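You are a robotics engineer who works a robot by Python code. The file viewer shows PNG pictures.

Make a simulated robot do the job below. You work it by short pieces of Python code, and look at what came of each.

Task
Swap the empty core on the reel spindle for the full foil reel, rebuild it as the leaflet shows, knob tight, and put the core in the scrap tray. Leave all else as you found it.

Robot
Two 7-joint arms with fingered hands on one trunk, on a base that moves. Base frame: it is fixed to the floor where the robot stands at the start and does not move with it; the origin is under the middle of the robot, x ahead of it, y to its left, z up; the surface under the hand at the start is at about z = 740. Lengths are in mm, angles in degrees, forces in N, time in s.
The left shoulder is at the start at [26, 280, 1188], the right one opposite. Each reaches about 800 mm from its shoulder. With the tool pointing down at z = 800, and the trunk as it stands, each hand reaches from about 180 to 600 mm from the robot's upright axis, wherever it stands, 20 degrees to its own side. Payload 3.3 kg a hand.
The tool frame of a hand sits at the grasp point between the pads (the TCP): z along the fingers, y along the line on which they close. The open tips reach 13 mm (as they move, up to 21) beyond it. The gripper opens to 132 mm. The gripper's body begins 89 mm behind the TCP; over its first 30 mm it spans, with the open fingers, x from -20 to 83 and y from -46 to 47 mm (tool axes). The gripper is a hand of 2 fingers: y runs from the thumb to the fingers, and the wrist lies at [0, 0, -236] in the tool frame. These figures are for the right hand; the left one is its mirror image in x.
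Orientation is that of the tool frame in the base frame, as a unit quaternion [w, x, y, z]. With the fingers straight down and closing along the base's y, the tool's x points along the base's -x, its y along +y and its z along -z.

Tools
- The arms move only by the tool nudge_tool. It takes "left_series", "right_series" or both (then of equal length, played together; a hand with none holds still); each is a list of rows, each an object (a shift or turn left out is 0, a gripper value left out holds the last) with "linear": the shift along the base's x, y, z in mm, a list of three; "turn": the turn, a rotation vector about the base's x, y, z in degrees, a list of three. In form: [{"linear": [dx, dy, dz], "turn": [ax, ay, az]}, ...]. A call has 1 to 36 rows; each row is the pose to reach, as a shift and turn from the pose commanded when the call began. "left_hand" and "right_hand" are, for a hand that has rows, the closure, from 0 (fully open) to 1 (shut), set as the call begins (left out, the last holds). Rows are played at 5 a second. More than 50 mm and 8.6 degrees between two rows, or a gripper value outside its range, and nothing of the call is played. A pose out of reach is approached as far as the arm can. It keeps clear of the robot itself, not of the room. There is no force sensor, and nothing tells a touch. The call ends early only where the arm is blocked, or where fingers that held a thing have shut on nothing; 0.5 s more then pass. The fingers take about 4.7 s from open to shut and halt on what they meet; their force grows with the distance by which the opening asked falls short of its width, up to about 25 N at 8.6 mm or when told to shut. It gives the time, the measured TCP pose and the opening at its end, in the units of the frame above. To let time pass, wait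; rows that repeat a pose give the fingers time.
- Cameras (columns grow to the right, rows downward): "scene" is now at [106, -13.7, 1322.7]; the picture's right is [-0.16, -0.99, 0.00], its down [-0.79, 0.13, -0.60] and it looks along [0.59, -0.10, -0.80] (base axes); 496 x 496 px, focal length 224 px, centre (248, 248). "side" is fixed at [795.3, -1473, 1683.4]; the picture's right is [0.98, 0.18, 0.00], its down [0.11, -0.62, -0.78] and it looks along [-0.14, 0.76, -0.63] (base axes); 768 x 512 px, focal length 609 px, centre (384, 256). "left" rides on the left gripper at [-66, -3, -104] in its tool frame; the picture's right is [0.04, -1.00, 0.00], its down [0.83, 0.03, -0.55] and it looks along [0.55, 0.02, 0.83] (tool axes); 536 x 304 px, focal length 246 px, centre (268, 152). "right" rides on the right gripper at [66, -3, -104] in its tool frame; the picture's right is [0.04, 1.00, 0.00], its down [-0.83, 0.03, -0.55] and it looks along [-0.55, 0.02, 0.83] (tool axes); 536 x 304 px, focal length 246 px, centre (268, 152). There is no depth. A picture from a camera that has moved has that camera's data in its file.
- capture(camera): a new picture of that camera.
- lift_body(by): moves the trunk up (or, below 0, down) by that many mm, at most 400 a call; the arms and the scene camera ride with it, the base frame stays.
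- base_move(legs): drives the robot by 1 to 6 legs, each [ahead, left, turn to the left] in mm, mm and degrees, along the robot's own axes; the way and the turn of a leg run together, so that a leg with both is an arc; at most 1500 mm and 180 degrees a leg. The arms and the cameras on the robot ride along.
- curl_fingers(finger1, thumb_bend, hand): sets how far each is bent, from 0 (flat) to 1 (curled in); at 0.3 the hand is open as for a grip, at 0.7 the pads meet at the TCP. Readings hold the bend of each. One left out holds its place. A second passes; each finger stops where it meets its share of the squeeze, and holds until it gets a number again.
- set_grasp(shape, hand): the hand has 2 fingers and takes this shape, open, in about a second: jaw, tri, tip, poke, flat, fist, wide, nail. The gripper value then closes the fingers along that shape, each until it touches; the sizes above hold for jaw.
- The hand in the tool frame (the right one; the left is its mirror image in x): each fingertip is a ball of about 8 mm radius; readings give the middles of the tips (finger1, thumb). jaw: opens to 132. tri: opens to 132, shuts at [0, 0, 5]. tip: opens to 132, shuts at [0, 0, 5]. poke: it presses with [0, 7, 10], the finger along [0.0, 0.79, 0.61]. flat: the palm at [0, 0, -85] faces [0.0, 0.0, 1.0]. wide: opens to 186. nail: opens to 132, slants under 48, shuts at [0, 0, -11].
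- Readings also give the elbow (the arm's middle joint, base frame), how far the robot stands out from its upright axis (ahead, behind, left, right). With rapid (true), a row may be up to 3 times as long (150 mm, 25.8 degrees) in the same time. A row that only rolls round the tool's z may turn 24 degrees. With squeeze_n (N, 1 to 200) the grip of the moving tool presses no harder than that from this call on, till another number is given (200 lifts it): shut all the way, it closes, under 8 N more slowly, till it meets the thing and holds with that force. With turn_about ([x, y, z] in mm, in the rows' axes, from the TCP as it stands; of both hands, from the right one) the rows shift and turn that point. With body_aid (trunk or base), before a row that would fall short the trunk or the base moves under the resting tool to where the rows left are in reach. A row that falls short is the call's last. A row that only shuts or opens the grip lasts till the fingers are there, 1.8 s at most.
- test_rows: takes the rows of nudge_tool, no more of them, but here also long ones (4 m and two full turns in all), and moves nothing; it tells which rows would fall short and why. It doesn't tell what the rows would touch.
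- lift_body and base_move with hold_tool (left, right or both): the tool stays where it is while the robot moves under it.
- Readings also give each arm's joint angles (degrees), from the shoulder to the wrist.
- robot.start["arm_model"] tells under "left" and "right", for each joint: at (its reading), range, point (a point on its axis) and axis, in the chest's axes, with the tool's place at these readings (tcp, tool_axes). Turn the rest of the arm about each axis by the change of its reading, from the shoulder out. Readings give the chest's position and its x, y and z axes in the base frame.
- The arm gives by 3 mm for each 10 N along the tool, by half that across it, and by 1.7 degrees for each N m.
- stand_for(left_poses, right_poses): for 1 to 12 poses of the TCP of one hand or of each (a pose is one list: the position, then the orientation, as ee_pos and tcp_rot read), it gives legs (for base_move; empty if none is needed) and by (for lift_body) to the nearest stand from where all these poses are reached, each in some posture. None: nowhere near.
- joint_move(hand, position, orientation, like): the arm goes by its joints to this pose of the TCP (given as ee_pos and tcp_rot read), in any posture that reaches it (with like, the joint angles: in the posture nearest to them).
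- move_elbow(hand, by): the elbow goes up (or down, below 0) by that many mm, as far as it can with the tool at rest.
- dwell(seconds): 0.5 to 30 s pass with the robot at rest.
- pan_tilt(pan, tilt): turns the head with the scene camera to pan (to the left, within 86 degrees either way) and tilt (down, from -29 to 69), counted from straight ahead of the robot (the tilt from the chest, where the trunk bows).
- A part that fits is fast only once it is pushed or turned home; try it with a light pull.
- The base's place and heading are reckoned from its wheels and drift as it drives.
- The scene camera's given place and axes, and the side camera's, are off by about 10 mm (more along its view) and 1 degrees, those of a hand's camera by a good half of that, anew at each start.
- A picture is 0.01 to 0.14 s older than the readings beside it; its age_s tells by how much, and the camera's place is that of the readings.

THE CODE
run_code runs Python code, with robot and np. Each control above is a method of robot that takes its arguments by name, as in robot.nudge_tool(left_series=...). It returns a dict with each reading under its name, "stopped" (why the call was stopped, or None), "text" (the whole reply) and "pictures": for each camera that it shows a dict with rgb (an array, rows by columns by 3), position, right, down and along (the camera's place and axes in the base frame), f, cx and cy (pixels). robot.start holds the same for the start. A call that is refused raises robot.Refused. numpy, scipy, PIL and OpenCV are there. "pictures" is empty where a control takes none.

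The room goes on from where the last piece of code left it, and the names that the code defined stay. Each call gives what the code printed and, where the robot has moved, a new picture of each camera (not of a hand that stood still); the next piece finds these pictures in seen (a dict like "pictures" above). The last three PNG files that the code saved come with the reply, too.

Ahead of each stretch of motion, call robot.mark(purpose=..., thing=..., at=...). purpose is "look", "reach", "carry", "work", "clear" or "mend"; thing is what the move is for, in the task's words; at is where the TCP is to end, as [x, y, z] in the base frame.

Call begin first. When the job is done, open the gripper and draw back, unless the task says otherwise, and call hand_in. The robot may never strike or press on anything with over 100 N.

Request:
begin()

```text
The code runs in /workdir/runs/start0.
time_s: 0.0
left_ee_pos: [392.6, 117.2, 1063.8]
left_tcp_rot: [-0.001, 0.0, 1.0, 0.0]
left_width: 131.6
left_shape: jaw
left_bend: [0.3, 0.3]
left_fingertips: [[-0.7, 74.2, 4.1], [-0.7, -75.6, 5.5]]
left_joint angles: [137.8, 5.0, -119.4, 90.5, -65.4, 45.6, -96.6]
left_elbow: [236.3, 279.3, 1390.7]
right_ee_pos: [373.8, -168.4, 993.2]
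right_tcp_rot: [-0.001, 0.001, 1.0, 0.0]
right_width: 132.0
right_shape: jaw
right_bend: [0.3, 0.3]
right_fingertips: [[-0.1, 73.6, 5.3], [0.1, -74.0, 5.1]]
right_joint angles: [123.3, 19.3, -108.5, 105.5, -74.8, 26.6, 85.0]
right_elbow: [271.1, -352.0, 1329.5]
trunk travel left (down, up): [-469.0, 292.0]
robot x, y, heading: [-0.8, 0.1, 0.0]
stands out: [484.0, 280.0, 347.0, 412.0]
chest position: [10.3, 0.2, 1187.0]
chest axes: [[0.9995, 0.0, -0.0314], [0.0, 1.0, 0.0004], [0.0314, -0.0004, 0.9995]]
head pan, tilt: [-9.2, 53.0]
at 0 s; pictures: scene, right, left, side
```

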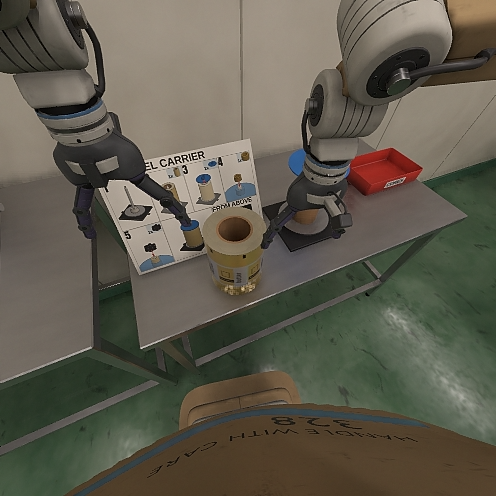

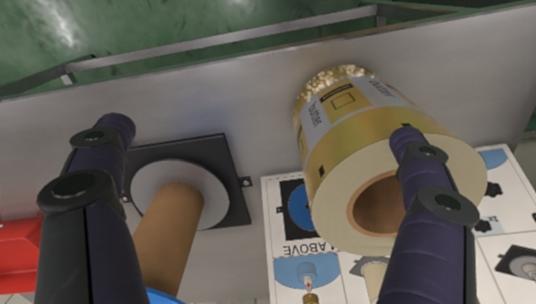

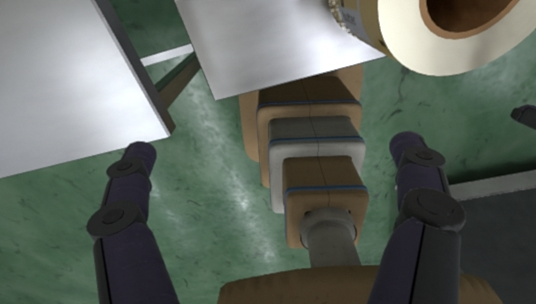

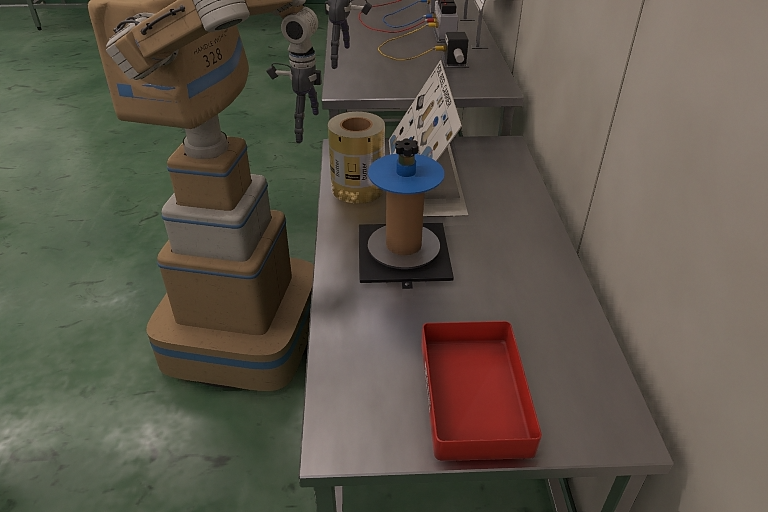

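```python
from PIL import Image
import cv2, json
print(robot.start.keys())
P=robot.start['pictures']
for k,v in P.items():
    print(k,{a:(b if a!='rgb' else b.shape) for a,b in v.items()})
print(robot.start['arm_model'])
def crop(p,box,s,name):
    im=Image.fromarray(p['rgb'] if isinstance(p,dict) else p).crop(box)
    im=im.resize((int(im.width*s),int(im.height*s)),Image.LANCZOS); im.save(name)
crop(P['scene'],(90,120,290,300),5,'a.png')
crop(P['side'],(310,50,490,300),4,'b.png')
crop(P['right'],(200,100,536,304),3,'c.png')
```

```text
dict_keys(['stopped', 'text', 'time_s', 'left_ee_pos', 'left_tcp_rot', 'left_width', 'left_shape', 'left_bend', 'left_fingertips', 'left_joint angles', 'left_elbow', 'right_ee_pos', 'right_tcp_rot', 'right_width', 'right_shape', 'right_bend', 'right_fingertips', 'right_joint angles', 'right_elbow', 'trunk travel left (down, up)', 'robot x, y, heading', 'stands out', 'chest position', 'chest axes', 'head pan, tilt', 'pictures', 'arm_model'])
scene {'position': array([ 106. ,  -13.7, 1322.7]), 'right': array([-1.591e-01, -9.873e-01,  2.000e-04]), 'down': array([-0.791 ,  0.1273, -0.5985]), 'along': array([ 0.5908, -0.0954, -0.8012]), 'f': 223.7, 'cx': 248.0, 'cy': 248.0, 'age_s': 0.094, 'rgb': (496, 496, 3)}
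right {'position': array([ 307.3, -169.1, 1097.8]), 'right': array([-3.960e-02,  9.992e-01, -9.000e-04]), 'down': array([0.8328, 0.0336, 0.5525]), 'along': array([ 0.5521,  0.0212, -0.8335]), 'f': 245.6, 'cx': 268.0, 'cy': 152.0, 'age_s': 0.088, 'rgb': (304, 536, 3)}
left {'position': array([ 459.1,  114.8, 1168. ]), 'right': array([-4.090e-02, -9.992e-01, -2.000e-04]), 'down': array([-0.832 ,  0.0339,  0.5538]), 'along': array([-0.5533,  0.0228, -0.8327]), 'f': 245.6, 'cx': 268.0, 'cy': 152.0, 'age_s': 0.108, 'rgb': (304, 536, 3)}
side {'position': array([  795.3, -1473. ,  1683.4]), 'right': array([0.9835, 0.1807, 0.    ]), 'down': array([ 0.1139, -0.6203, -0.7761]), 'along': array([-0.1402,  0.7633, -0.6307]), 'f': 609.0, 'cx': 384.0, 'cy': 256.0, 'age_s': 0.087, 'rgb': (512, 768, 3)}
{'left': {'at': [137.75, 5.03, -119.39, 90.48, -65.37, 45.59, -96.6], 'range': [[-66.0, 170.0], [-23.0, 147.0], [-147.0, 147.0], [2.0, 144.0], [-84.0, 84.0], [-115.0, 115.0], [-172.0, 172.0]], 'point': [[15.3, 214.6, 0.8], [15.3, 280.7, 0.8], [73.6, 288.4, 65.4], [221.3, 281.7, 208.6], [321.5, 112.0, 174.5], [373.4, 117.8, 126.7], [375.3, 117.8, 71.7]], 'axis': [[0.0, -1.0, 0.0004], [-0.7429, 0.0003, 0.6694], [-0.6668, -0.088, -0.74], [0.6184, 0.4887, -0.6154], [-0.6703, -0.0807, -0.7377], [-0.1151, 0.9933, -0.0041], [-0.0342, 0.0002, 0.9994]], 'slides': [False, False, False, False, False, False, False], 'tcp': [381.5, 117.8, -109.5], 'tool_axes': [[-0.9994, -0.0002, -0.0342], [-0.0002, 1.0, -0.0002], [0.0342, -0.0002, -0.9994]]}, 'right': {'at': [123.28, 19.27, -108.48, 105.54, -74.83, 26.58, 84.99], 'range': [[-66.0, 170.0], [-23.0, 147.0], [-147.0, 147.0], [2.0, 144.0], [-84.0, 84.0], [-115.0, 115.0], [-172.0, 172.0]], 'point': [[15.3, -213.7, 0.9], [15.3, -279.8, 1.0], [84.1, -308.6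, 46.5], [256.9, -350.5, 150.1], [323.1, -164.4, 118.5], [356.8, -167.3, 56.3], [358.6, -167.3, 1.3]], 'axis': [[0.0, -1.0, 0.0004], [0.552, -0.0003, -0.8339], [0.7871, -0.3299, 0.5212], [-0.4363, 0.2995, 0.8485], [0.8751, -0.0781, 0.4775], [0.0878, 0.9961, 0.0019], [0.034, -0.0011, -0.9994]], 'slides': [False, False, False, False, False, False, False], 'tcp': [364.8, -167.5, -179.9], 'tool_axes': [[-0.9994, 0.0004, -0.034], [0.0005, 1.0, -0.0011], [0.034, -0.0011, -0.9994]]}}
at 0 s; pictures: a.png, b.png, c.png
```

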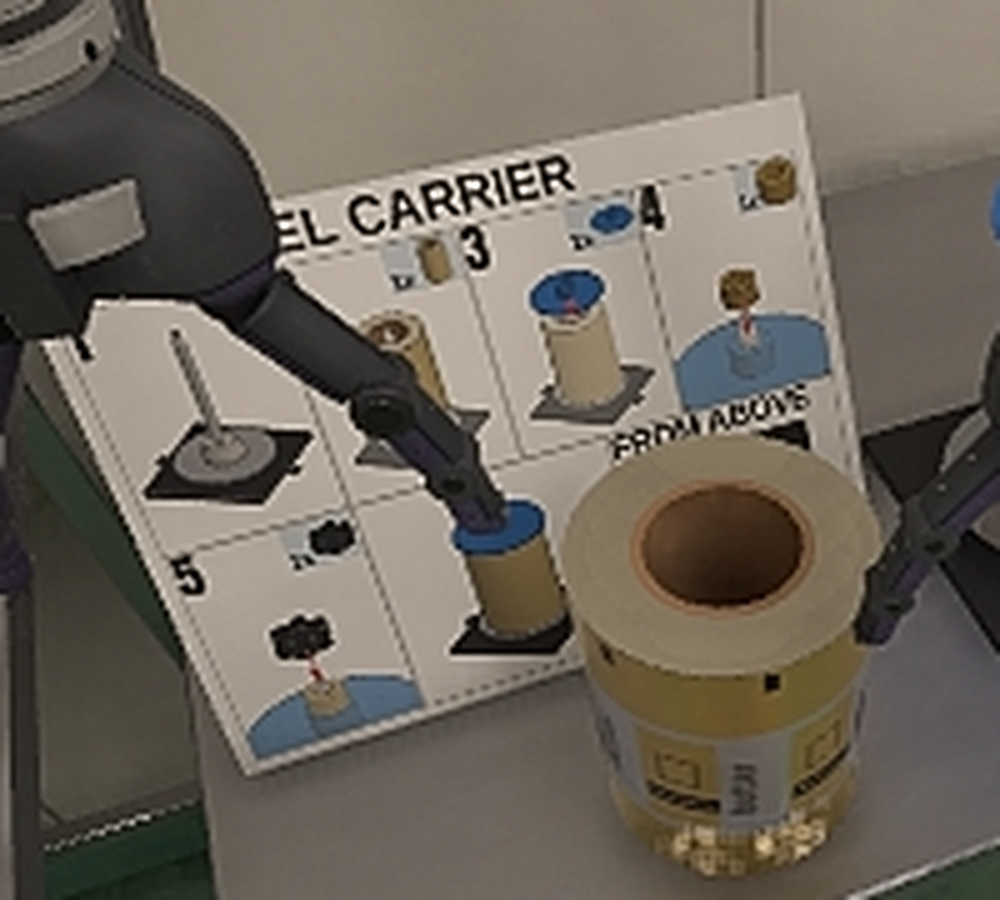

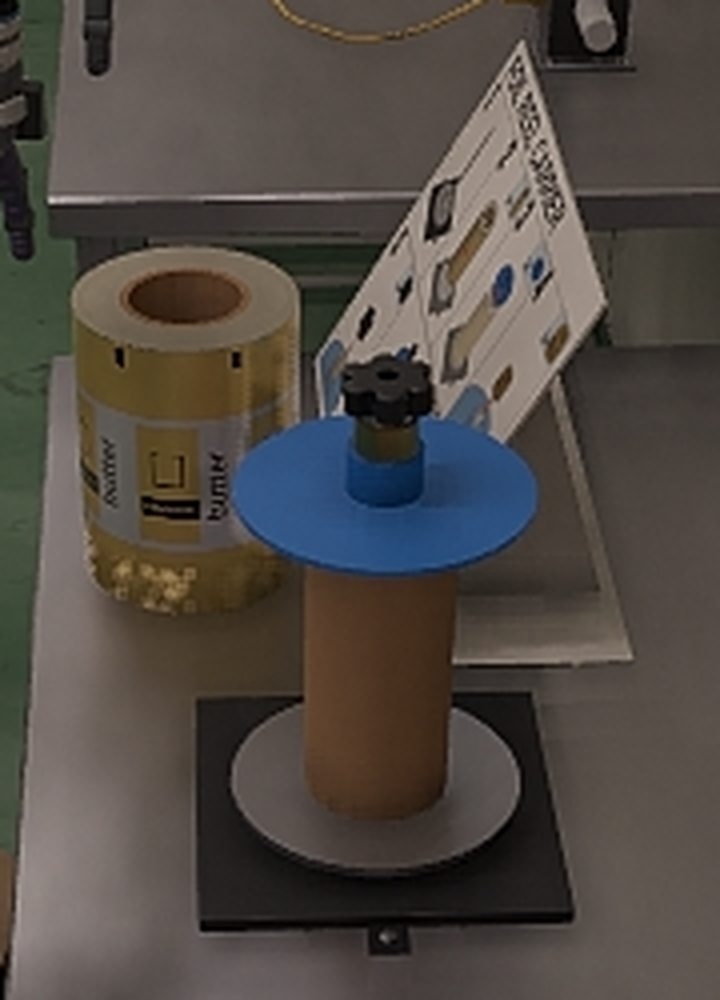

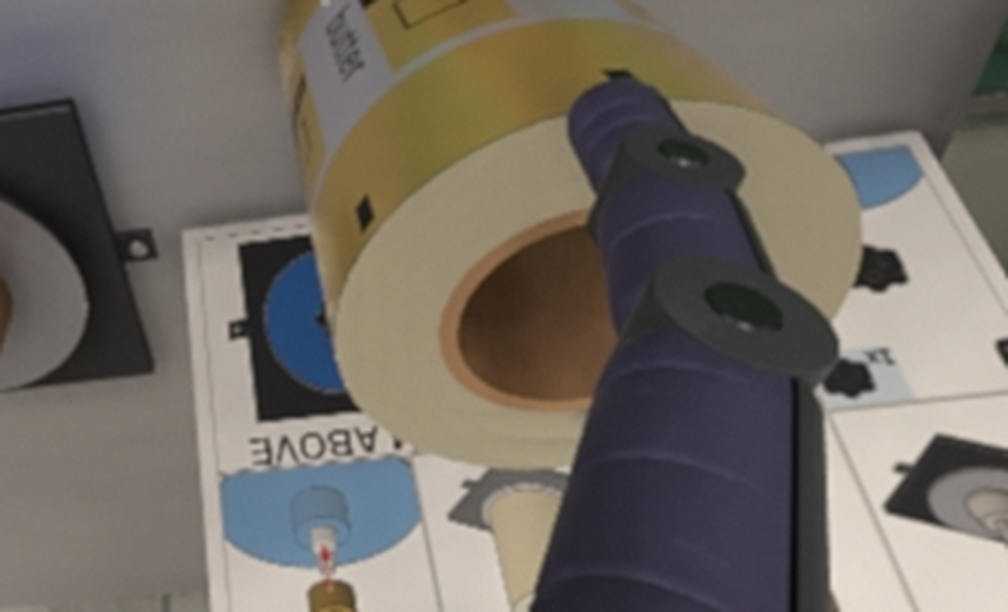

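```python
def ray(p,u,v):
    d=p['along']+p['right']*(u-p['cx'])/p['f']+p['down']*(v-p['cy'])/p['f']
    return np.array(p['position'],float),d/np.linalg.norm(d)
def onz(p,u,v,z):
    o,d=ray(p,u,v); return o+d*(z-o[2])/d[2]
def proj(p,X):
    X=np.asarray(X,float)-p['position']; z=X@p['along']
    return np.stack([p['cx']+p['f']*(X@p['right'])/z,p['cy']+p['f']*(X@p['down'])/z],-1)
def tri(obs):
    A=np.zeros((3,3));b=np.zeros(3)
    for p,u,v in obs:
        o,d=ray(p,u,v);M=np.eye(3)-np.outer(d,d);A+=M;b+=M@o
    X=np.linalg.solve(A,b)
    return X,[np.round(proj(p,X)-[u,v],1) for p,u,v in obs]
np.set_printoptions(precision=1,suppress=True)
S,D,R,L=P['scene'],P['side'],P['right'],P['left']
print('reel top',tri([(S,235,229.5),(D,356.5,124.3)]))
print('reel top',tri([(S,235,229.5),(D,356.5,124.3),(R,385,203)]))
for n,uv in dict(t1=(301,474),t2=(673,464),t3=(322,139),t4=(526,137),b1=(360,281),b2=(453,280),b3=(359,224),b4=(443,223),tr1=(436,460),tr2=(533,459),lf1=(467,215),reelb=(355,203)).items():
    print(n,onz(D,*uv,740))
for n,uv in dict(t1=(467,216),t3=(140,346),b=(291,251),lf=(139,275),reel=(236,295)).items():
    print(n,onz(S,*uv,740))
for n,uv in dict(b3=(224,134),b4=(251,224),lf=(261,177),lf2=(507,144),core=(180,195)).items():
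    print(n,onz(R,*uv,740))
crop(S,(250,120,480,280),4,'a.png')
crop(R,(0,100,300,304),3,'b.png')
crop(D,(365,125,455,205),10,'c.png')
```

```text
reel top (array([454.8, -37.4, 933.4]), [array([-0.8, -1.2]), array([-0.9,  0.9])])
reel top (array([460.2, -45.9, 934.4]), [array([ 2.5, -3.7]), array([0.4, 2.2]), array([12. , -5.6])])
t1 [ 552.9 -936.5  740. ]
t2 [1180.1 -801.9  740. ]
t3 [281.7 219.6 740. ]
t4 [927.  351.9 740. ]
b1 [ 547.1 -432.6  740. ]
b2 [ 760.7 -389.7  740. ]
b3 [ 497.  -212.1  740. ]
b4 [ 713.4 -167.8  740. ]
tr1 [ 776.2 -868.3  740. ]
tr2 [ 942.1 -835.8  740. ]
lf1 [ 772.7 -119.9  740. ]
reelb [ 465.4 -118.3  740. ]
t1 [ 552.5 -893.5  740. ]
t3 [281.9 225.8 740. ]
b [ 501.8 -217.8  740. ]
lf [488.1 253.8 740. ]
reel [378.3 -23.6 740. ]
b3 [ 511.3 -234.7  740. ]
b4 [ 733.  -189.4  740. ]
lf [ 601.  -170.9  740. ]
lf2 [511.5 247.5 740. ]
core [ 653.3 -329.9  740. ]
at 0 s; pictures: a.png, b.png, c.png
```

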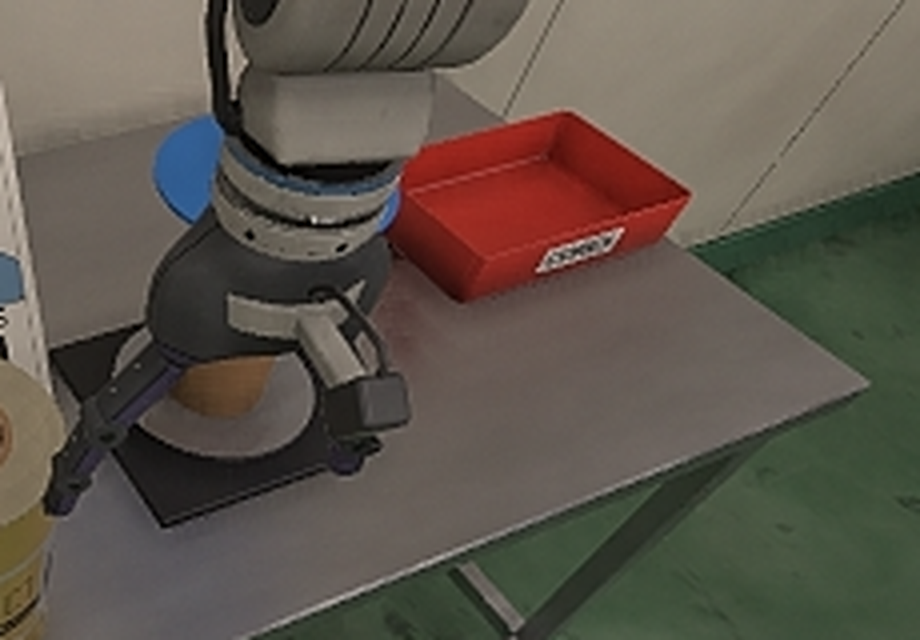

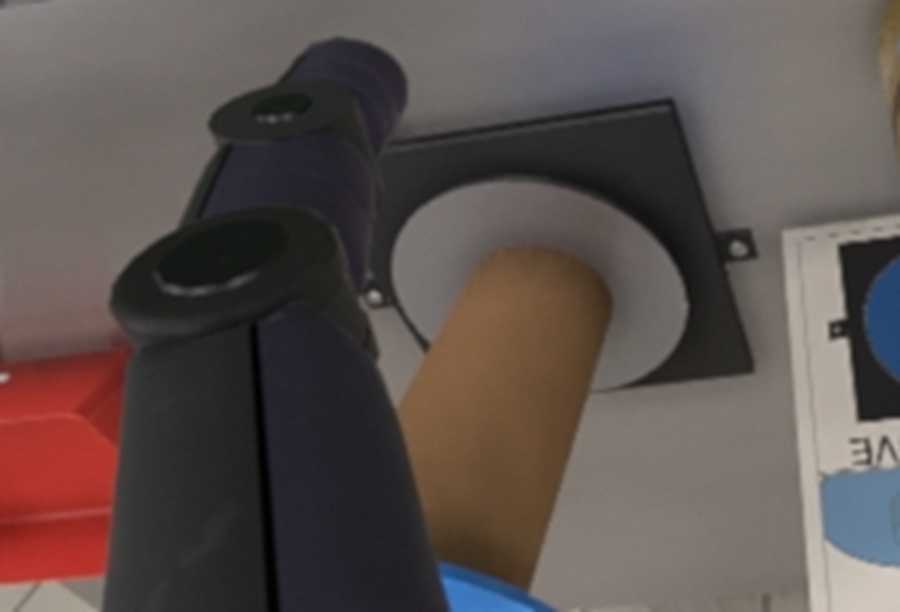

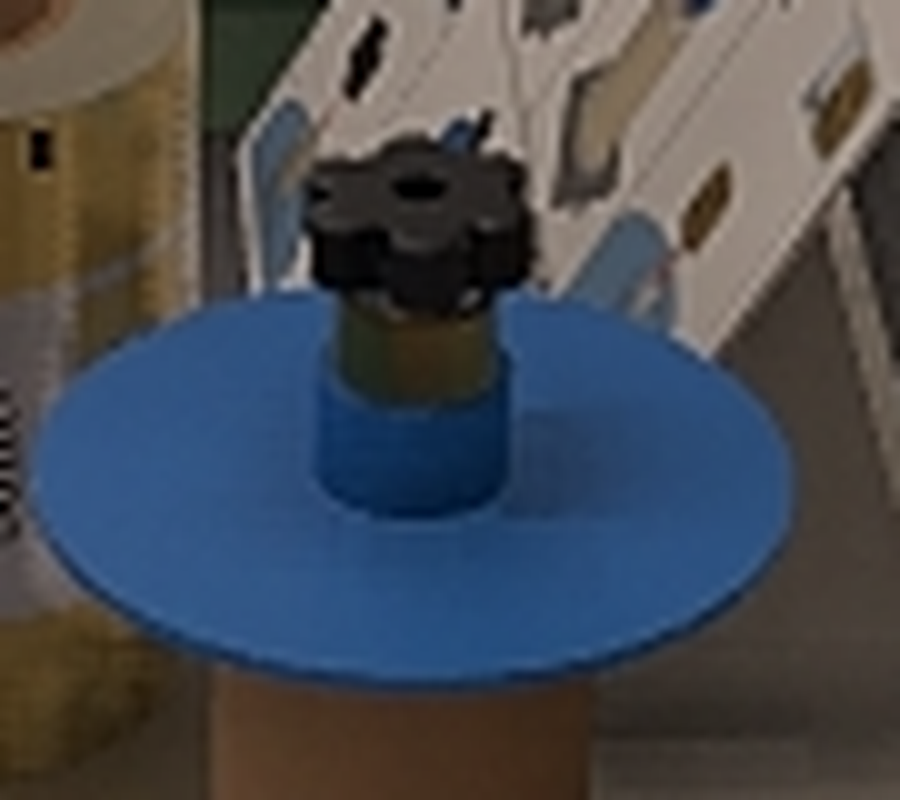

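```python
def onaxis(p,u,v,xy):
    o,d=ray(p,u,v); t=((np.array(xy)-o[:2])@d[:2])/(d[:2]@d[:2]); return o+d*t
def wid(p,px,X): return px*((np.array(X)-p['position'])@p['along'])/p['f']
c=onz(D,404,245.5,765);print(c)
for z in (750,755,760,765,770): print(z,onz(D,404,245.5,z),onz(R,180,193,z),onz(S,304,216,z))
for n,(u,v,w) in dict(lower=(404,245.5,72.5),flange=(406.3,172.5,76),hubtop=(406.4,161,19.6),knobtop=(406.8,143.8,23),collar=(406.6,155,16),core=(405,220,37)).items():
    X=onaxis(D,u,v,c[:2]);print(n,X,wid(D,w,X))
X=[455,-38,934]
print('reel',wid(D,57,X),wid(D,31.5,X),wid(D,28.5,X),wid(S,63,X),wid(S,36,X),wid(S,32.5,X))
print(robot.start['text'])
```

```text
[ 631.9 -312.7  765. ]
750 [ 629.2 -293.7  750. ] [ 638.4 -324.6  750. ] [ 637.6 -302.4  750. ]
755 [ 630.1 -300.   755. ] [ 633.6 -322.3  755. ] [ 632.9 -299.9  755. ]
760 [ 631.  -306.4  760. ] [ 628.9 -320.1  760. ] [ 628.3 -297.4  760. ]
765 [ 631.9 -312.7  765. ] [ 624.1 -317.9  765. ] [ 623.6 -294.9  765. ]
770 [ 632.7 -319.   770. ] [ 619.3 -315.6  770. ] [ 619.  -292.4  770. ]
lower [ 631.9 -312.7  765. ] 177.12165236606995
flange [ 632.7 -312.6  971.8] 169.39298662510038
hubtop [ 632.2 -312.6 1001.1] 43.09128564460263
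knobtop [ 632.1 -312.6 1043.5] 49.557016138685924
collar [ 632.3 -312.6 1016.1] 34.92824451242353
core [ 632.6 -312.6  841.6] 87.45566996336024
reel 151.222417044335 83.57028310344828 75.6112085221675 146.42750639248996 83.67286079570856 75.53799932945911
time_s: 0.0
left_ee_pos: [392.6, 117.2, 1063.8]
left_tcp_rot: [-0.001, 0.0, 1.0, 0.0]
left_width: 131.6
left_shape: jaw
left_bend: [0.3, 0.3]
left_fingertips: [[-0.7, 74.2, 4.1], [-0.7, -75.6, 5.5]]
left_joint angles: [137.8, 5.0, -119.4, 90.5, -65.4, 45.6, -96.6]
left_elbow: [236.3, 279.3, 1390.7]
right_ee_pos: [373.8, -168.4, 993.2]
right_tcp_rot: [-0.001, 0.001, 1.0, 0.0]
right_width: 132.0
right_shape: jaw
right_bend: [0.3, 0.3]
right_fingertips: [[-0.1, 73.6, 5.3], [0.1, -74.0, 5.1]]
right_joint angles: [123.3, 19.3, -108.5, 105.5, -74.8, 26.6, 85.0]
right_elbow: [271.1, -352.0, 1329.5]
trunk travel left (down, up): [-469.0, 292.0]
robot x, y, heading: [-0.8, 0.1, 0.0]
stands out: [484.0, 280.0, 347.0, 412.0]
chest position: [10.3, 0.2, 1187.0]
chest axes: [[0.9995, 0.0, -0.0314], [0.0, 1.0, 0.0004], [0.0314, -0.0004, 0.9995]]
head pan, tilt: [-9.2, 53.0]
at 0 s; pictures: none, as the robot has not moved
```

```python
from scipy.spatial.transform import Rotation as Rot
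def q2R(q): return Rot.from_quat([q[1],q[2],q[3],q[0]]).as_matrix()
def R2q(M):
    q=Rot.from_matrix(M).as_quat(); return [q[3],q[0],q[1],q[2]]
st=robot.start
def toolpt(p,u,v,pos,q,x):
    o,d=ray(p,u,v);M=q2R(q);o=M.T@(o-np.array(pos));d=M.T@d
    return o+d*(x-o[0])/d[0]
for uv,x in [((70,188),13),((90,138),11),((117,127),0),((447,203),13),((425,151),11),((406,140),0),((140,280),0),((125,220),0),((125,170),0),((378,300),0),((402,215),0),((398,175),0)]:
    print(uv,toolpt(R,*uv,st['right_ee_pos'],st['right_tcp_rot'],x))
n=np.array([.973,.232,0]);t=np.array([.232,-.973,0])
for z in (0,100,150,200,250,300):
    print(z,'base',onz(S,240,372,z),onz(D,312,265,z),'bar',onz(S,200,360,z)@n,onz(S,375,285,z)@n,'leg',onz(S,192,368,z)@n,onz(S,368,294,z)@n)
crop(S,(120,240,460,440),3,'a.png')
crop(D,(250,0,400,160),6,'b.png')
crop(S,(30,90,210,260),5,'c.png')
```

```text
(70, 188) [ 13.  -59.8 -47.6]
(90, 138) [ 11.  -73.9 -14.8]
(117, 127) [  0.  -81.2  15.3]
(447, 203) [ 13.   57.6 -49.1]
(425, 151) [ 11.   69.5 -15.6]
(406, 140) [ 0.  78.4 12.7]
(140, 280) [  0.  -32.6 -68.6]
(125, 220) [  0.  -46.2 -48.5]
(125, 170) [  0.  -59.  -21.9]
(378, 300) [  0.   30.8 -72.4]
(402, 215) [  0.   50.8 -42.6]
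(398, 175) [  0.   59.8 -19. ]
0 base [290.5  -1.5   0. ] [127.4 447.9   0. ] bar 417.7867692119917 412.0541240784864 leg 396.70820842835593 378.49472803883066
100 base [276.5  -2.4 100. ] [167.1 333.8 100. ] bar 393.7581029073126 388.4588625620059 leg 374.2731431506395 357.4366553058731
150 base [269.6  -2.9 150. ] [186.9 276.7 150. ] bar 381.74376975497296 376.66123180376576 leg 363.05561051178125 346.90761893939424
200 base [262.6  -3.3 200. ] [206.7 219.7 200. ] bar 369.72943660263337 364.86360104552557 leg 351.83807787292295 336.3785825729155
250 base [255.6  -3.8 250. ] [226.6 162.6 250. ] bar 357.7151034502938 353.0659702872854 leg 340.6205452340648 325.84954620643657
300 base [248.6  -4.2 300. ] [246.4 105.6 300. ] bar 345.7007702979542 341.2683395290452 leg 329.40301259520646 315.32050983995777
at 0 s; pictures: a.png, b.png, c.png
```

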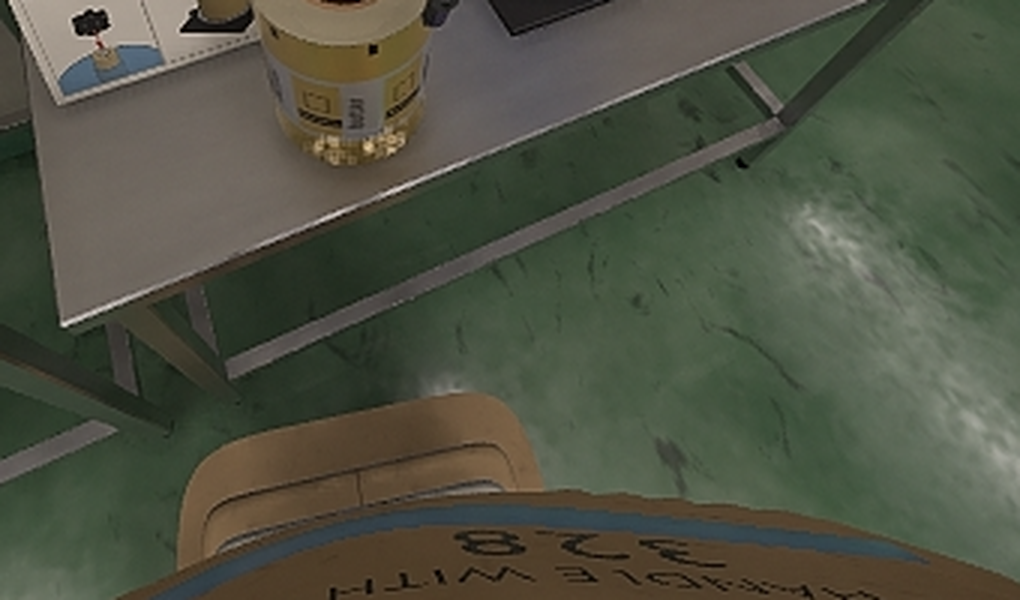

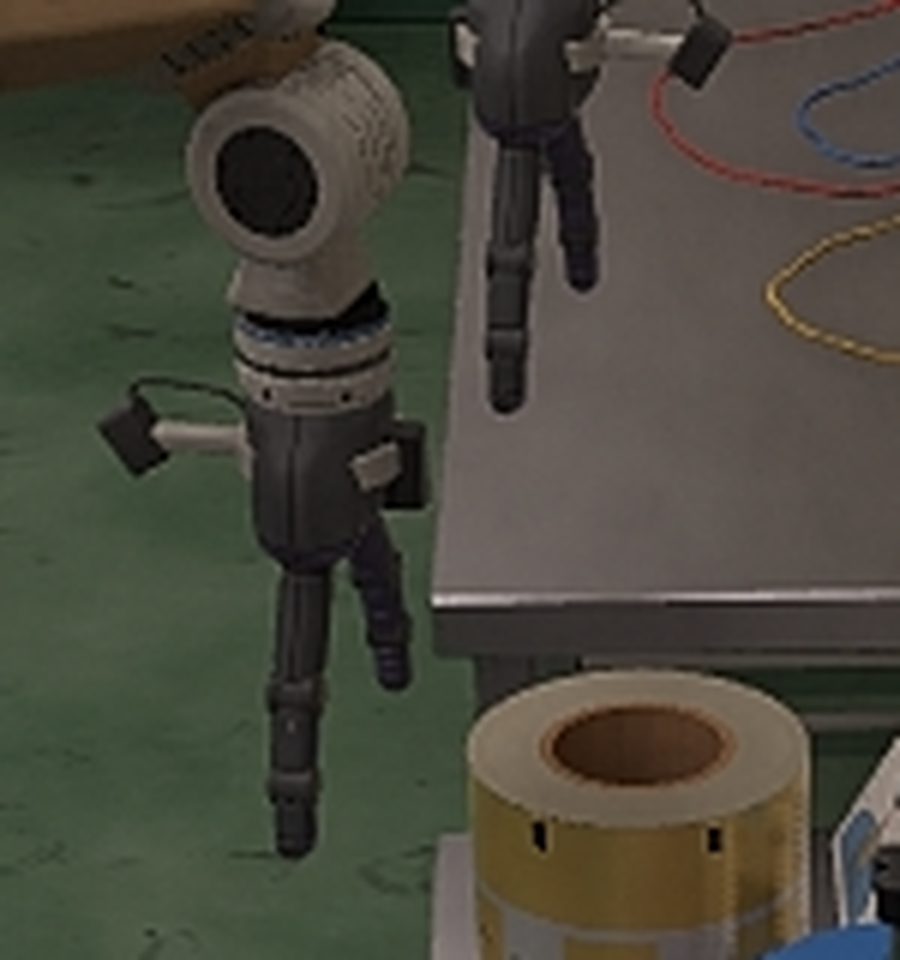

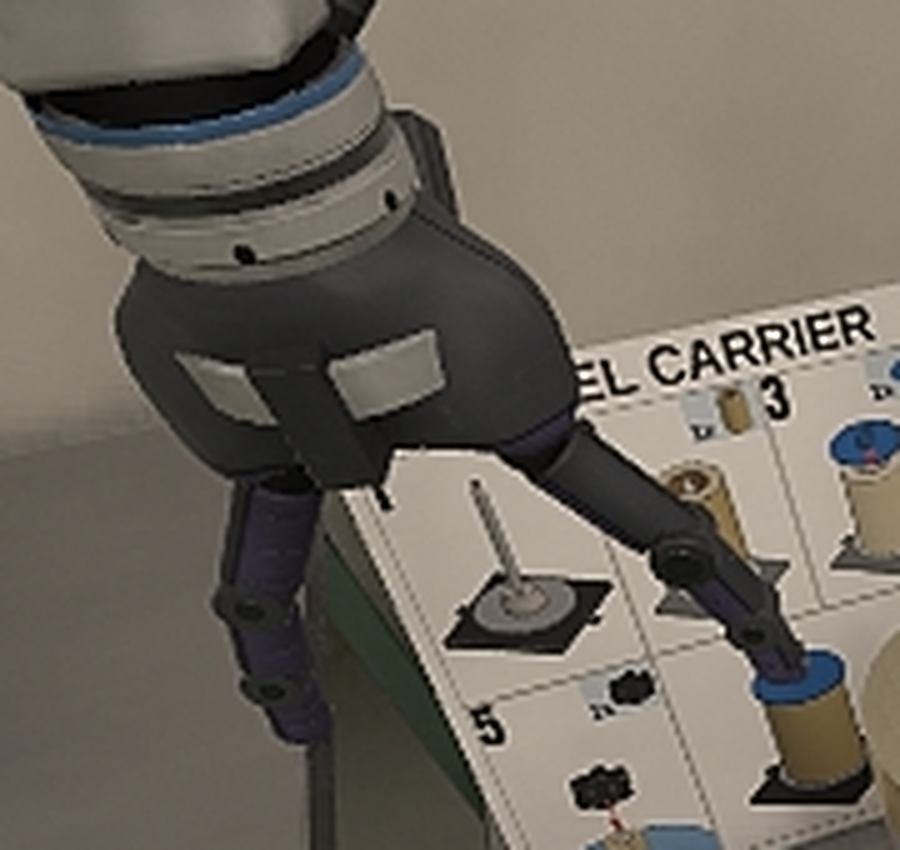

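```python
from scipy.optimize import least_squares
AM=robot.start['arm_model']
def fk(h,q):
    m=AM[h];M=np.eye(3);T=np.zeros(3);pts=[]
    for i in range(7):
        p=np.array(m['point'][i]);a=np.array(m['axis'][i]);a=a/np.linalg.norm(a)
        pts.append(M@p+T)
        Ri=Rot.from_rotvec(a*np.radians(q[i]-m['at'][i])).as_matrix()
        T=T+M@(p-Ri@p);M=M@Ri
    return M@np.array(m['tcp'])+T, M@np.array(m['tool_axes']).T, pts
def ik(h,pos,Rm,base=(0,0,0),lift=0,q0=None,marg=4):
    m=AM[h];C=Rot.from_euler('z',base[2],degrees=True).as_matrix()
    cp=np.array([base[0],base[1],0])+C@np.array([10.3,0,1187+lift]);C=C@np.array(st['chest axes']).T
    p=C.T@(np.array(pos)-cp);Rt=C.T@Rm
    rg=np.array(m['range']);q0=np.array(m['at'] if q0 is None else q0,float)
    q0=np.clip(q0,rg[:,0]+marg+.1,rg[:,1]-marg-.1)
    def f(q):
        a,b,_=fk(h,q);return np.r_[a-p,Rot.from_matrix(b@Rt.T).as_rotvec()*300,(q-q0)*0.01]
    r=least_squares(f,q0,bounds=(rg[:,0]+marg,rg[:,1]-marg),max_nfev=60)
    return r.x,np.linalg.norm(r.fun[:6])
Rz=lambda a:Rot.from_euler('z',a,degrees=True).as_matrix()
Ry=lambda a:Rot.from_euler('y',a,degrees=True).as_matrix()
DOWN=np.diag([-1.,1,-1])
def ori(yaw,pitch=90): return Rz(yaw)@Ry(pitch-90)@DOWN   # pitch: degrees below horizontal
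# tray
for uv in [(423,323),(510,322),(541,437),(433,442)]:
    X=onz(D,*uv,805);print(X,X@n,X@t)
print(tri([(S,423,168.5),(D,433,442)]),tri([(S,392,148),(D,541,437)]))
def NT(a,b,z): return n*a+t*b+np.array([0,0,z])
for tb in (350,400,450):
  for lift in (80,140):
    b=NT(60,tb,0);base=(b[0],b[1],13.4);print('---',tb,lift)
    for nm,h,p,Rm in [('knob','right',[630,-310,1035],ori(13)),('knobup','right',[630,-310,1130],ori(13)),('core','right',[630,-310,880],ori(40,30)),('coreup','right',[630,-310,1170],ori(40,30)),
        ('tray','right',NT(620,860,795),ori(-77,100)),('park','right',NT(430,680,755),ori(13)),('park2','right',NT(500,630,755),ori(13)),
        ('reel','left',[455,-38,890],ori(-20,10)@Rz(180)),('reelup','left',[630,-310,1210],ori(-20,10)@Rz(180)),('reeldn','left',[630,-310,920],ori(-20,10)@Rz(180))]:
        q,e=ik(h,p,Rm,base,lift);print(nm,q,round(e,1))
```

```text
[ 716.  -606.2  805. ] 555.9823696704159 755.9314828413992
[ 888.2 -571.7  805. ] 731.62256805852 762.3141085941824
[ 945.4 -835.1  805. ] 726.1396386634091 1031.889329135155
[ 768.7 -877.4  805. ] 544.3892322319633 1032.0291007989197
(array([ 778.1, -853.2,  781.8]), [array([2.3, 2.2]), array([ 6.5, -3.3])]) (array([ 953.9, -813.1,  780.6]), [array([0.7, 0.9]), array([ 2.5, -1.7])])
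--- 350 80
knob [ 116.4   -9.4 -132.6   57.7  -61.3   44.8   69.7] 0.0
knobup [ 129.   -13.9 -143.    54.2  -56.4   64.3   70.5] 0.0
core [  79.2   21.6 -143.   101.5   33.8  -51.2    3.1] 0.0
coreup [ 119.9   32.7 -103.7  129.4  -54.2  -36.8   65.8] 0.0
tray [  72.9   26.2 -143.    12.8  -27.5   52.3  121.3] 73.3
park [  83.6   33.1 -134.2   84.   -41.1   -2.2   53.1] 0.0
park2 [  81.5   16.7 -135.2   61.1  -42.3   12.1   54.2] 0.0
reel [  30.7   54.6 -109.   104.7   58.1   -0.8  -45.3] 0.0
reelup [ 67.6   5.7 -68.9 111.6 -10.6 -71.2 -19.4] 0.0
reeldn [ 28.4   0.5 -77.9  74.1  33.7 -18.5 -62.3] 0.0
--- 350 140
knob [ 108.2   -8.9 -131.7   56.8  -59.4   37.2   70.2] 0.0
knobup [ 121.2  -10.6 -135.3   57.1  -60.6   51.1   69.8] 0.0
core [  68.9   18.1 -143.    87.3   37.2  -45.8    2.9] 0.0
coreup [ 110.6   32.9 -109.3  129.2  -44.7  -47.5   56.6] 0.0
tray [  66.3   25.4 -143.    11.5  -19.2   48.2  127.3] 91.2
park [  73.9   27.  -136.4   69.8  -33.8    0.9   50.8] 0.0
park2 [  68.8    9.6 -135.1   39.1  -39.3   17.5   47.9] 0.0
reel [ 15.7  46.9 -90.5  87.9  50.5   9.6 -43.2] 0.0
reelup [ 73.8   8.9 -92.8 109.3  17.4 -66.8 -23.6] 0.0
reeldn [ 21.8  -6.5 -67.6  56.2  28.2  -1.1 -66. ] 0.0
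--- 400 80
knob [ 118.   -19.  -143.    53.4  -46.7   54.6   83. ] 2.0
knobup [ 129.   -19.  -143.    51.6  -50.7   66.    78.9] 9.9
core [  81.3   11.1 -143.    98.    24.   -56.9   16.4] 0.0
coreup [ 121.8   20.3 -104.9  124.1  -56.6  -37.4   74.8] 0.0
tray [  73.7   22.1 -143.    13.8  -29.9   51.7  123.6] 58.6
park [  82.9   26.4 -132.4   84.7  -43.4   -3.9   60. ] 0.0
park2 [  80.9   10.  -134.4   59.2  -44.    11.9   59.1] 0.0
reel [  33.2   60.2 -112.7  101.2   59.7    5.   -37.8] 0.0
reelup [ 65.5  13.7 -61.1 119.6 -28.7 -69.5  -6.5] 0.0
reeldn [ 29.7  10.6 -80.5  83.2  34.3 -20.  -58.8] 0.0
--- 400 140
knob [ 108.4  -19.  -140.4   49.5  -51.1   46.4   78.6] 2.1
knobup [ 122.3  -19.  -143.    53.2  -47.7   58.9   82.1] 3.5
core [  69.8    9.2 -143.    83.7   29.9  -50.9   11.5] 0.0
coreup [ 113.7   19.1 -111.   124.   -49.7  -47.9   69.8] 0.0
tray [  66.8   21.4 -143.    12.1  -21.4   47.6  129.3] 76.7
park [  73.6   20.8 -135.    70.4  -36.5   -1.2   56.6] 0.0
park2 [  68.7    2.4 -138.6   37.1  -39.1   19.    54.7] 0.0
reel [ 15.5  51.8 -90.4  84.3  51.9  15.1 -36.6] 0.0
reelup [ 73.9  18.9 -93.  117.8  17.3 -65.1 -23.6] 0.0
reeldn [ 21.6   4.  -69.9  67.2  28.3  -4.  -62.7] 0.0
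--- 450 80
knob [ 116.8  -19.  -133.4   54.1  -52.8   47.3   82.2] 28.1
knobup [ 131.9  -19.  -143.    57.7  -34.7   63.6   95.3] 32.9
core [  84.4   -0.9 -143.    92.7    6.7  -59.5   37.6] 0.0
coreup [ 123.5    8.9 -105.9  116.9  -57.3  -36.1   80.8] 0.0
tray [  74.3   17.8 -143.    14.8  -31.9   50.8  126.4] 46.6
park [  82.    19.  -130.6   83.2  -45.7   -4.4   66.3] 0.0
park2 [  79.9    2.1 -134.8   54.6  -45.3   13.8   63.4] 0.0
reel [  34.1   64.6 -114.2   95.5   61.3   11.2  -29.9] 0.0
reelup [ 90.3  28.  -84.  126.5 -31.7 -62.2  25. ] 0.0
reeldn [ 31.6  20.3 -83.5  90.   35.1 -19.9 -54.4] 0.0
--- 450 140
knob [ 106.7  -19.  -129.4   49.8  -58.    37.5   76.6] 28.2
knobup [ 122.8  -19.  -136.7   56.2  -47.2   53.3   86.6] 29.3
core [  70.9   -0.4 -143.    78.4   18.5  -53.9   24.1] 0.0
coreup [ 116.     6.7 -112.   116.8  -52.5  -45.9   78.8] 0.0
tray [  67.4   17.2 -143.    12.8  -23.5   46.6  131.5] 65.0
park [  72.9   13.8 -133.9   68.7  -39.    -1.8   61.9] 0.0
park2 [  66.3   -6.7 -143.    28.7  -39.6   23.8   59.6] 0.0
reel [ 12.5  55.2 -85.4  78.8  51.6  22.2 -30.4] 0.0
reelup [ 75.5  29.4 -94.4 124.6  15.7 -61.6 -20.6] 0.0
reeldn [ 22.4  13.7 -72.8  74.6  29.2  -5.  -58. ] 0.0
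at 0 s; pictures: none, as the robot has not moved
```

```python
b=NT(60,335,0); a=Rz(-6.7)@b
tgt=b+Rz(13.4)@np.array([374,-168,1073])
robot.mark(purpose='reach',thing='knob',at=tgt.tolist())
r=robot.lift_body(by=80);print(r['stopped'],r['right_ee_pos'])
r=robot.base_move(legs=[[float(a[0]),float(a[1]),13.4]]);print(r['text'])
last=r
```

```text
None [373.8, -168.8, 1072.5]
time_s: 4.2
left_ee_pos: [492.0, -109.3, 1143.1]
left_tcp_rot: [-0.001, -0.12, 0.993, 0.001]
left_width: 131.6
left_shape: jaw
left_bend: [0.3, 0.3]
left_fingertips: [[-0.7, 74.2, 4.1], [-0.7, -75.6, 5.5]]
left_joint angles: [132.5, 5.7, -113.3, 87.2, -74.3, 42.4, -101.3]
left_elbow: [312.6, 18.8, 1453.7]
right_ee_pos: [542.0, -391.0, 1072.8]
right_tcp_rot: [-0.001, -0.12, 0.993, 0.0]
right_width: 132.0
right_shape: jaw
right_bend: [0.3, 0.3]
right_fingertips: [[-0.1, 73.6, 5.3], [0.1, -74.0, 5.1]]
right_joint angles: [116.2, 20.1, -99.9, 102.9, -83.8, 23.1, 81.9]
right_elbow: [493.9, -592.7, 1385.7]
trunk travel left (down, up): [-549.0, 212.0]
robot x, y, heading: [138.8, -317.8, 13.9]
stands out: [484.0, 297.0, 346.0, 412.0]
chest position: [145.4, -314.6, 1268.4]
chest axes: [[0.9712, 0.2377, -0.0147], [-0.2377, 0.9713, 0.0009], [0.0145, 0.0026, 0.9999]]
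head pan, tilt: [-9.2, 53.0]
at 4 s; pictures: scene, right, left, side
```

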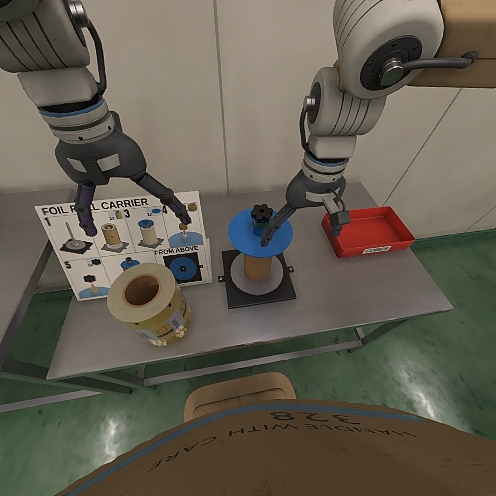

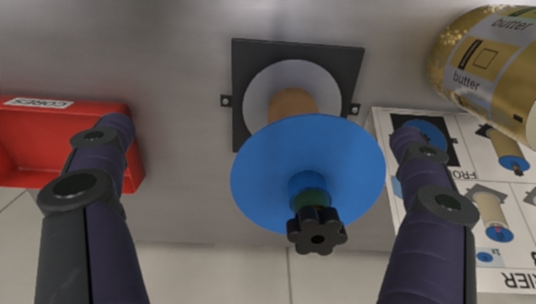

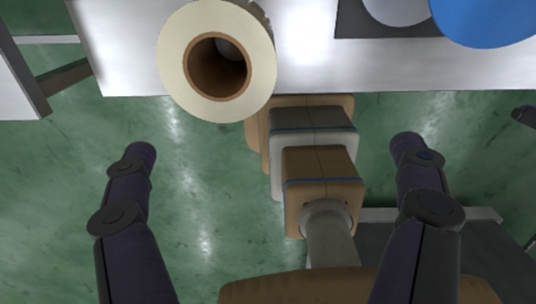

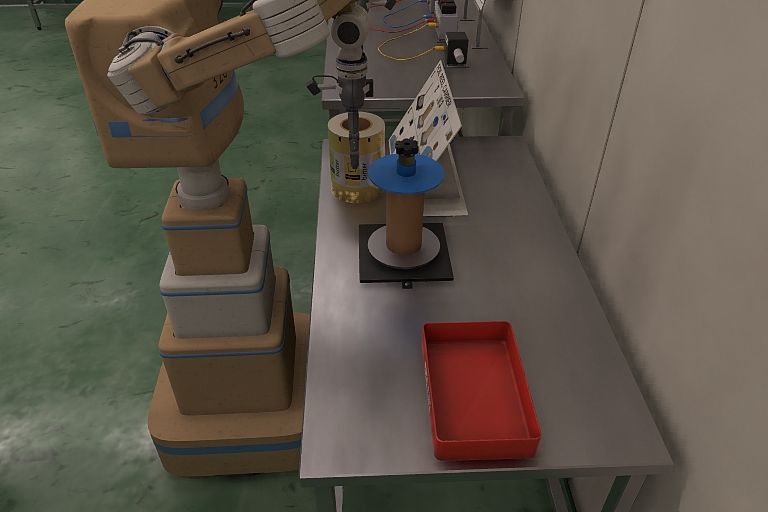

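```python
V1=dict(seen); r1=last
def avgcap(cam,k=6):
    ims=[]
    for i in range(k):
        rr=robot.capture(camera=cam);p=rr['pictures'][cam];ims.append(p['rgb'].astype(float))
    p=dict(p);p['rgb']=np.clip(np.mean(ims,0)+.5,0,255).astype(np.uint8);return p
for c_ in ('scene','right','left','side'): V1[c_]=avgcap(c_)
def gcrop(p,box,s,name,gam=1.0,pts=None,grid=10):
    from PIL import ImageDraw
    a=p['rgb'] if isinstance(p,dict) else p
    a=(255*(a/255.)**gam).astype(np.uint8)
    im=Image.fromarray(a).crop(box);im=im.resize((int(im.width*s),int(im.height*s)),Image.BICUBIC)
    d=ImageDraw.Draw(im)
    if grid:
        for u in range(-(-box[0]//grid)*grid,box[2],grid): d.line([((u-box[0])*s,0),((u-box[0])*s,8)],fill='yellow');d.text(((u-box[0])*s+2,8),str(u),fill='yellow')
        for v in range(-(-box[1]//grid)*grid,box[3],grid): d.line([(0,(v-box[1])*s),(8,(v-box[1])*s)],fill='yellow');d.text((10,(v-box[1])*s-5),str(v),fill='yellow')
    if pts is not None:
        for u,v in np.reshape(pts,(-1,2)):
            x,y=(u-box[0])*s,(v-box[1])*s;d.ellipse([x-1.2,y-1.2,x+1.2,y+1.2],fill='red')
    im.save(name)
gcrop(V1['right'],(220,100,400,270),5,'a.png',0.6)
gcrop(V1['scene'],(25,180,305,350),4,'b.png',0.8)
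gcrop(V1['right'],(360,90,536,304),4,'c.png',1)
print(robot.capture(camera='right')['text'])
```

```text
taken
at 4 s; pictures: a.png, b.png, c.png
```

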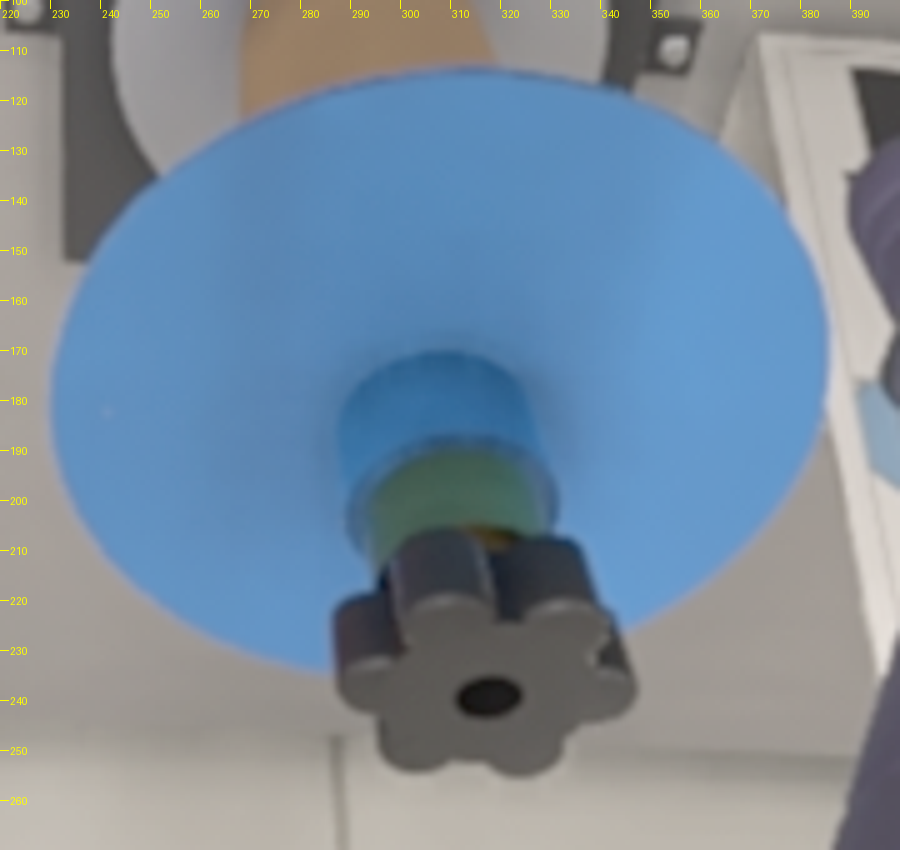

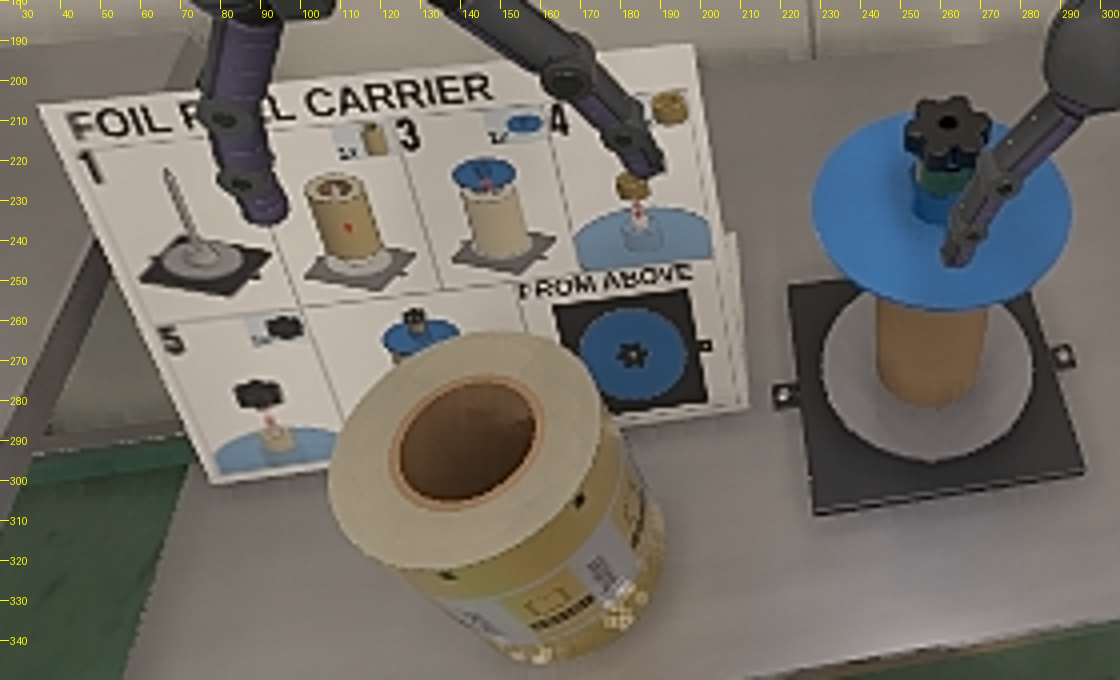

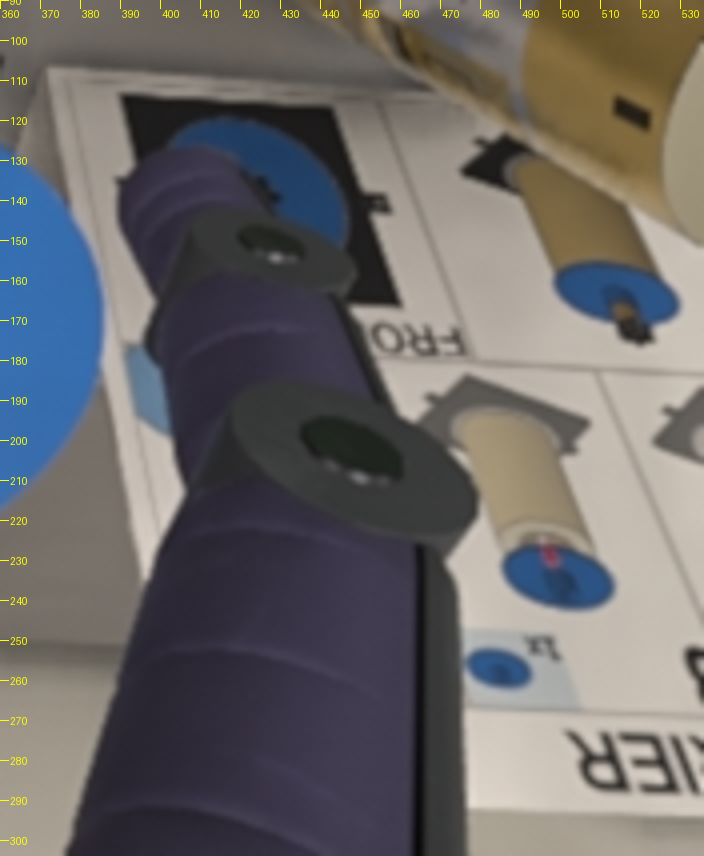

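```python
K,e=tri([(V1['right'],317.9,239.4),(V1['scene'],262.2,210.7),(D,406.9,143.8)]);print(K,e)
for uv in [(310,224.5),(333,225.5),(339,237.5),(324,250),(303,249),(295,236.5)]:
    X=onz(V1['right'],*uv,K[2])-onz(V1['right'],317.9,239.4,K[2]);print(X,np.linalg.norm(X),np.degrees(np.arctan2(X[1],X[0]))%60)
def tipsW(r,h): return np.array(r[h+'_ee_pos'])+np.array(r[h+'_fingertips'])@q2R(r[h+'_tcp_rot']).T
def ballpts(p,X,rad=8,k=40):
    d=X-p['position'];d=d/np.linalg.norm(d);a=np.cross(d,[.3,.5,.8]);a/=np.linalg.norm(a);b=np.cross(d,a)
    th=np.linspace(0,2*np.pi,k,endpoint=False)
    return proj(p,X+rad*(np.outer(np.cos(th),a)+np.outer(np.sin(th),b)))
def hcat(names,out):
    ims=[Image.open(x) for x in names];W=Image.new('RGB',(sum(i.width for i in ims),max(i.height for i in ims)));x=0
    for i in ims: W.paste(i,(x,0));x+=i.width
    W.save(out)
for h,o in (('right','a.png'),('left','b.png')):
    T=tipsW(r1,h);p=V1[h];print(proj(p,T))
    for j in range(2):
        u,v=proj(p,T[j]).astype(int);gcrop(p,(u-45,v-35,u+45,v+45),6,f'/tmp/t{j}.jpg',0.7,ballpts(p,T[j]))
    hcat(['/tmp/t0.jpg','/tmp/t1.jpg'],o)
```

```text
[ 632.3 -312.2 1039.8] [array([ 7.9, -6.5]), array([ 2. , -3.5]), array([0. , 1.4])]
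[-16.5 -13.9   0. ] 21.591016963823442 40.227833963547965
[-20.6   5.2   0. ] 21.256587379154258 45.82508901284598
[-7.5 16.9  0. ] 18.45961488570109 53.98696897041796
[12.7 11.3  0. ] 16.987443422453772 41.584640657829084
[16.6 -7.8  0. ] 18.330170930043845 34.657041748264206
[  1.8 -20.8   0. ] 20.92011087876029 34.834690406500854
[[404.3 146.8]
 [124.2 137.7]]
[[127.3 145.7]
 [413.6 133.8]]
at 4 s; pictures: a.png, b.png
```

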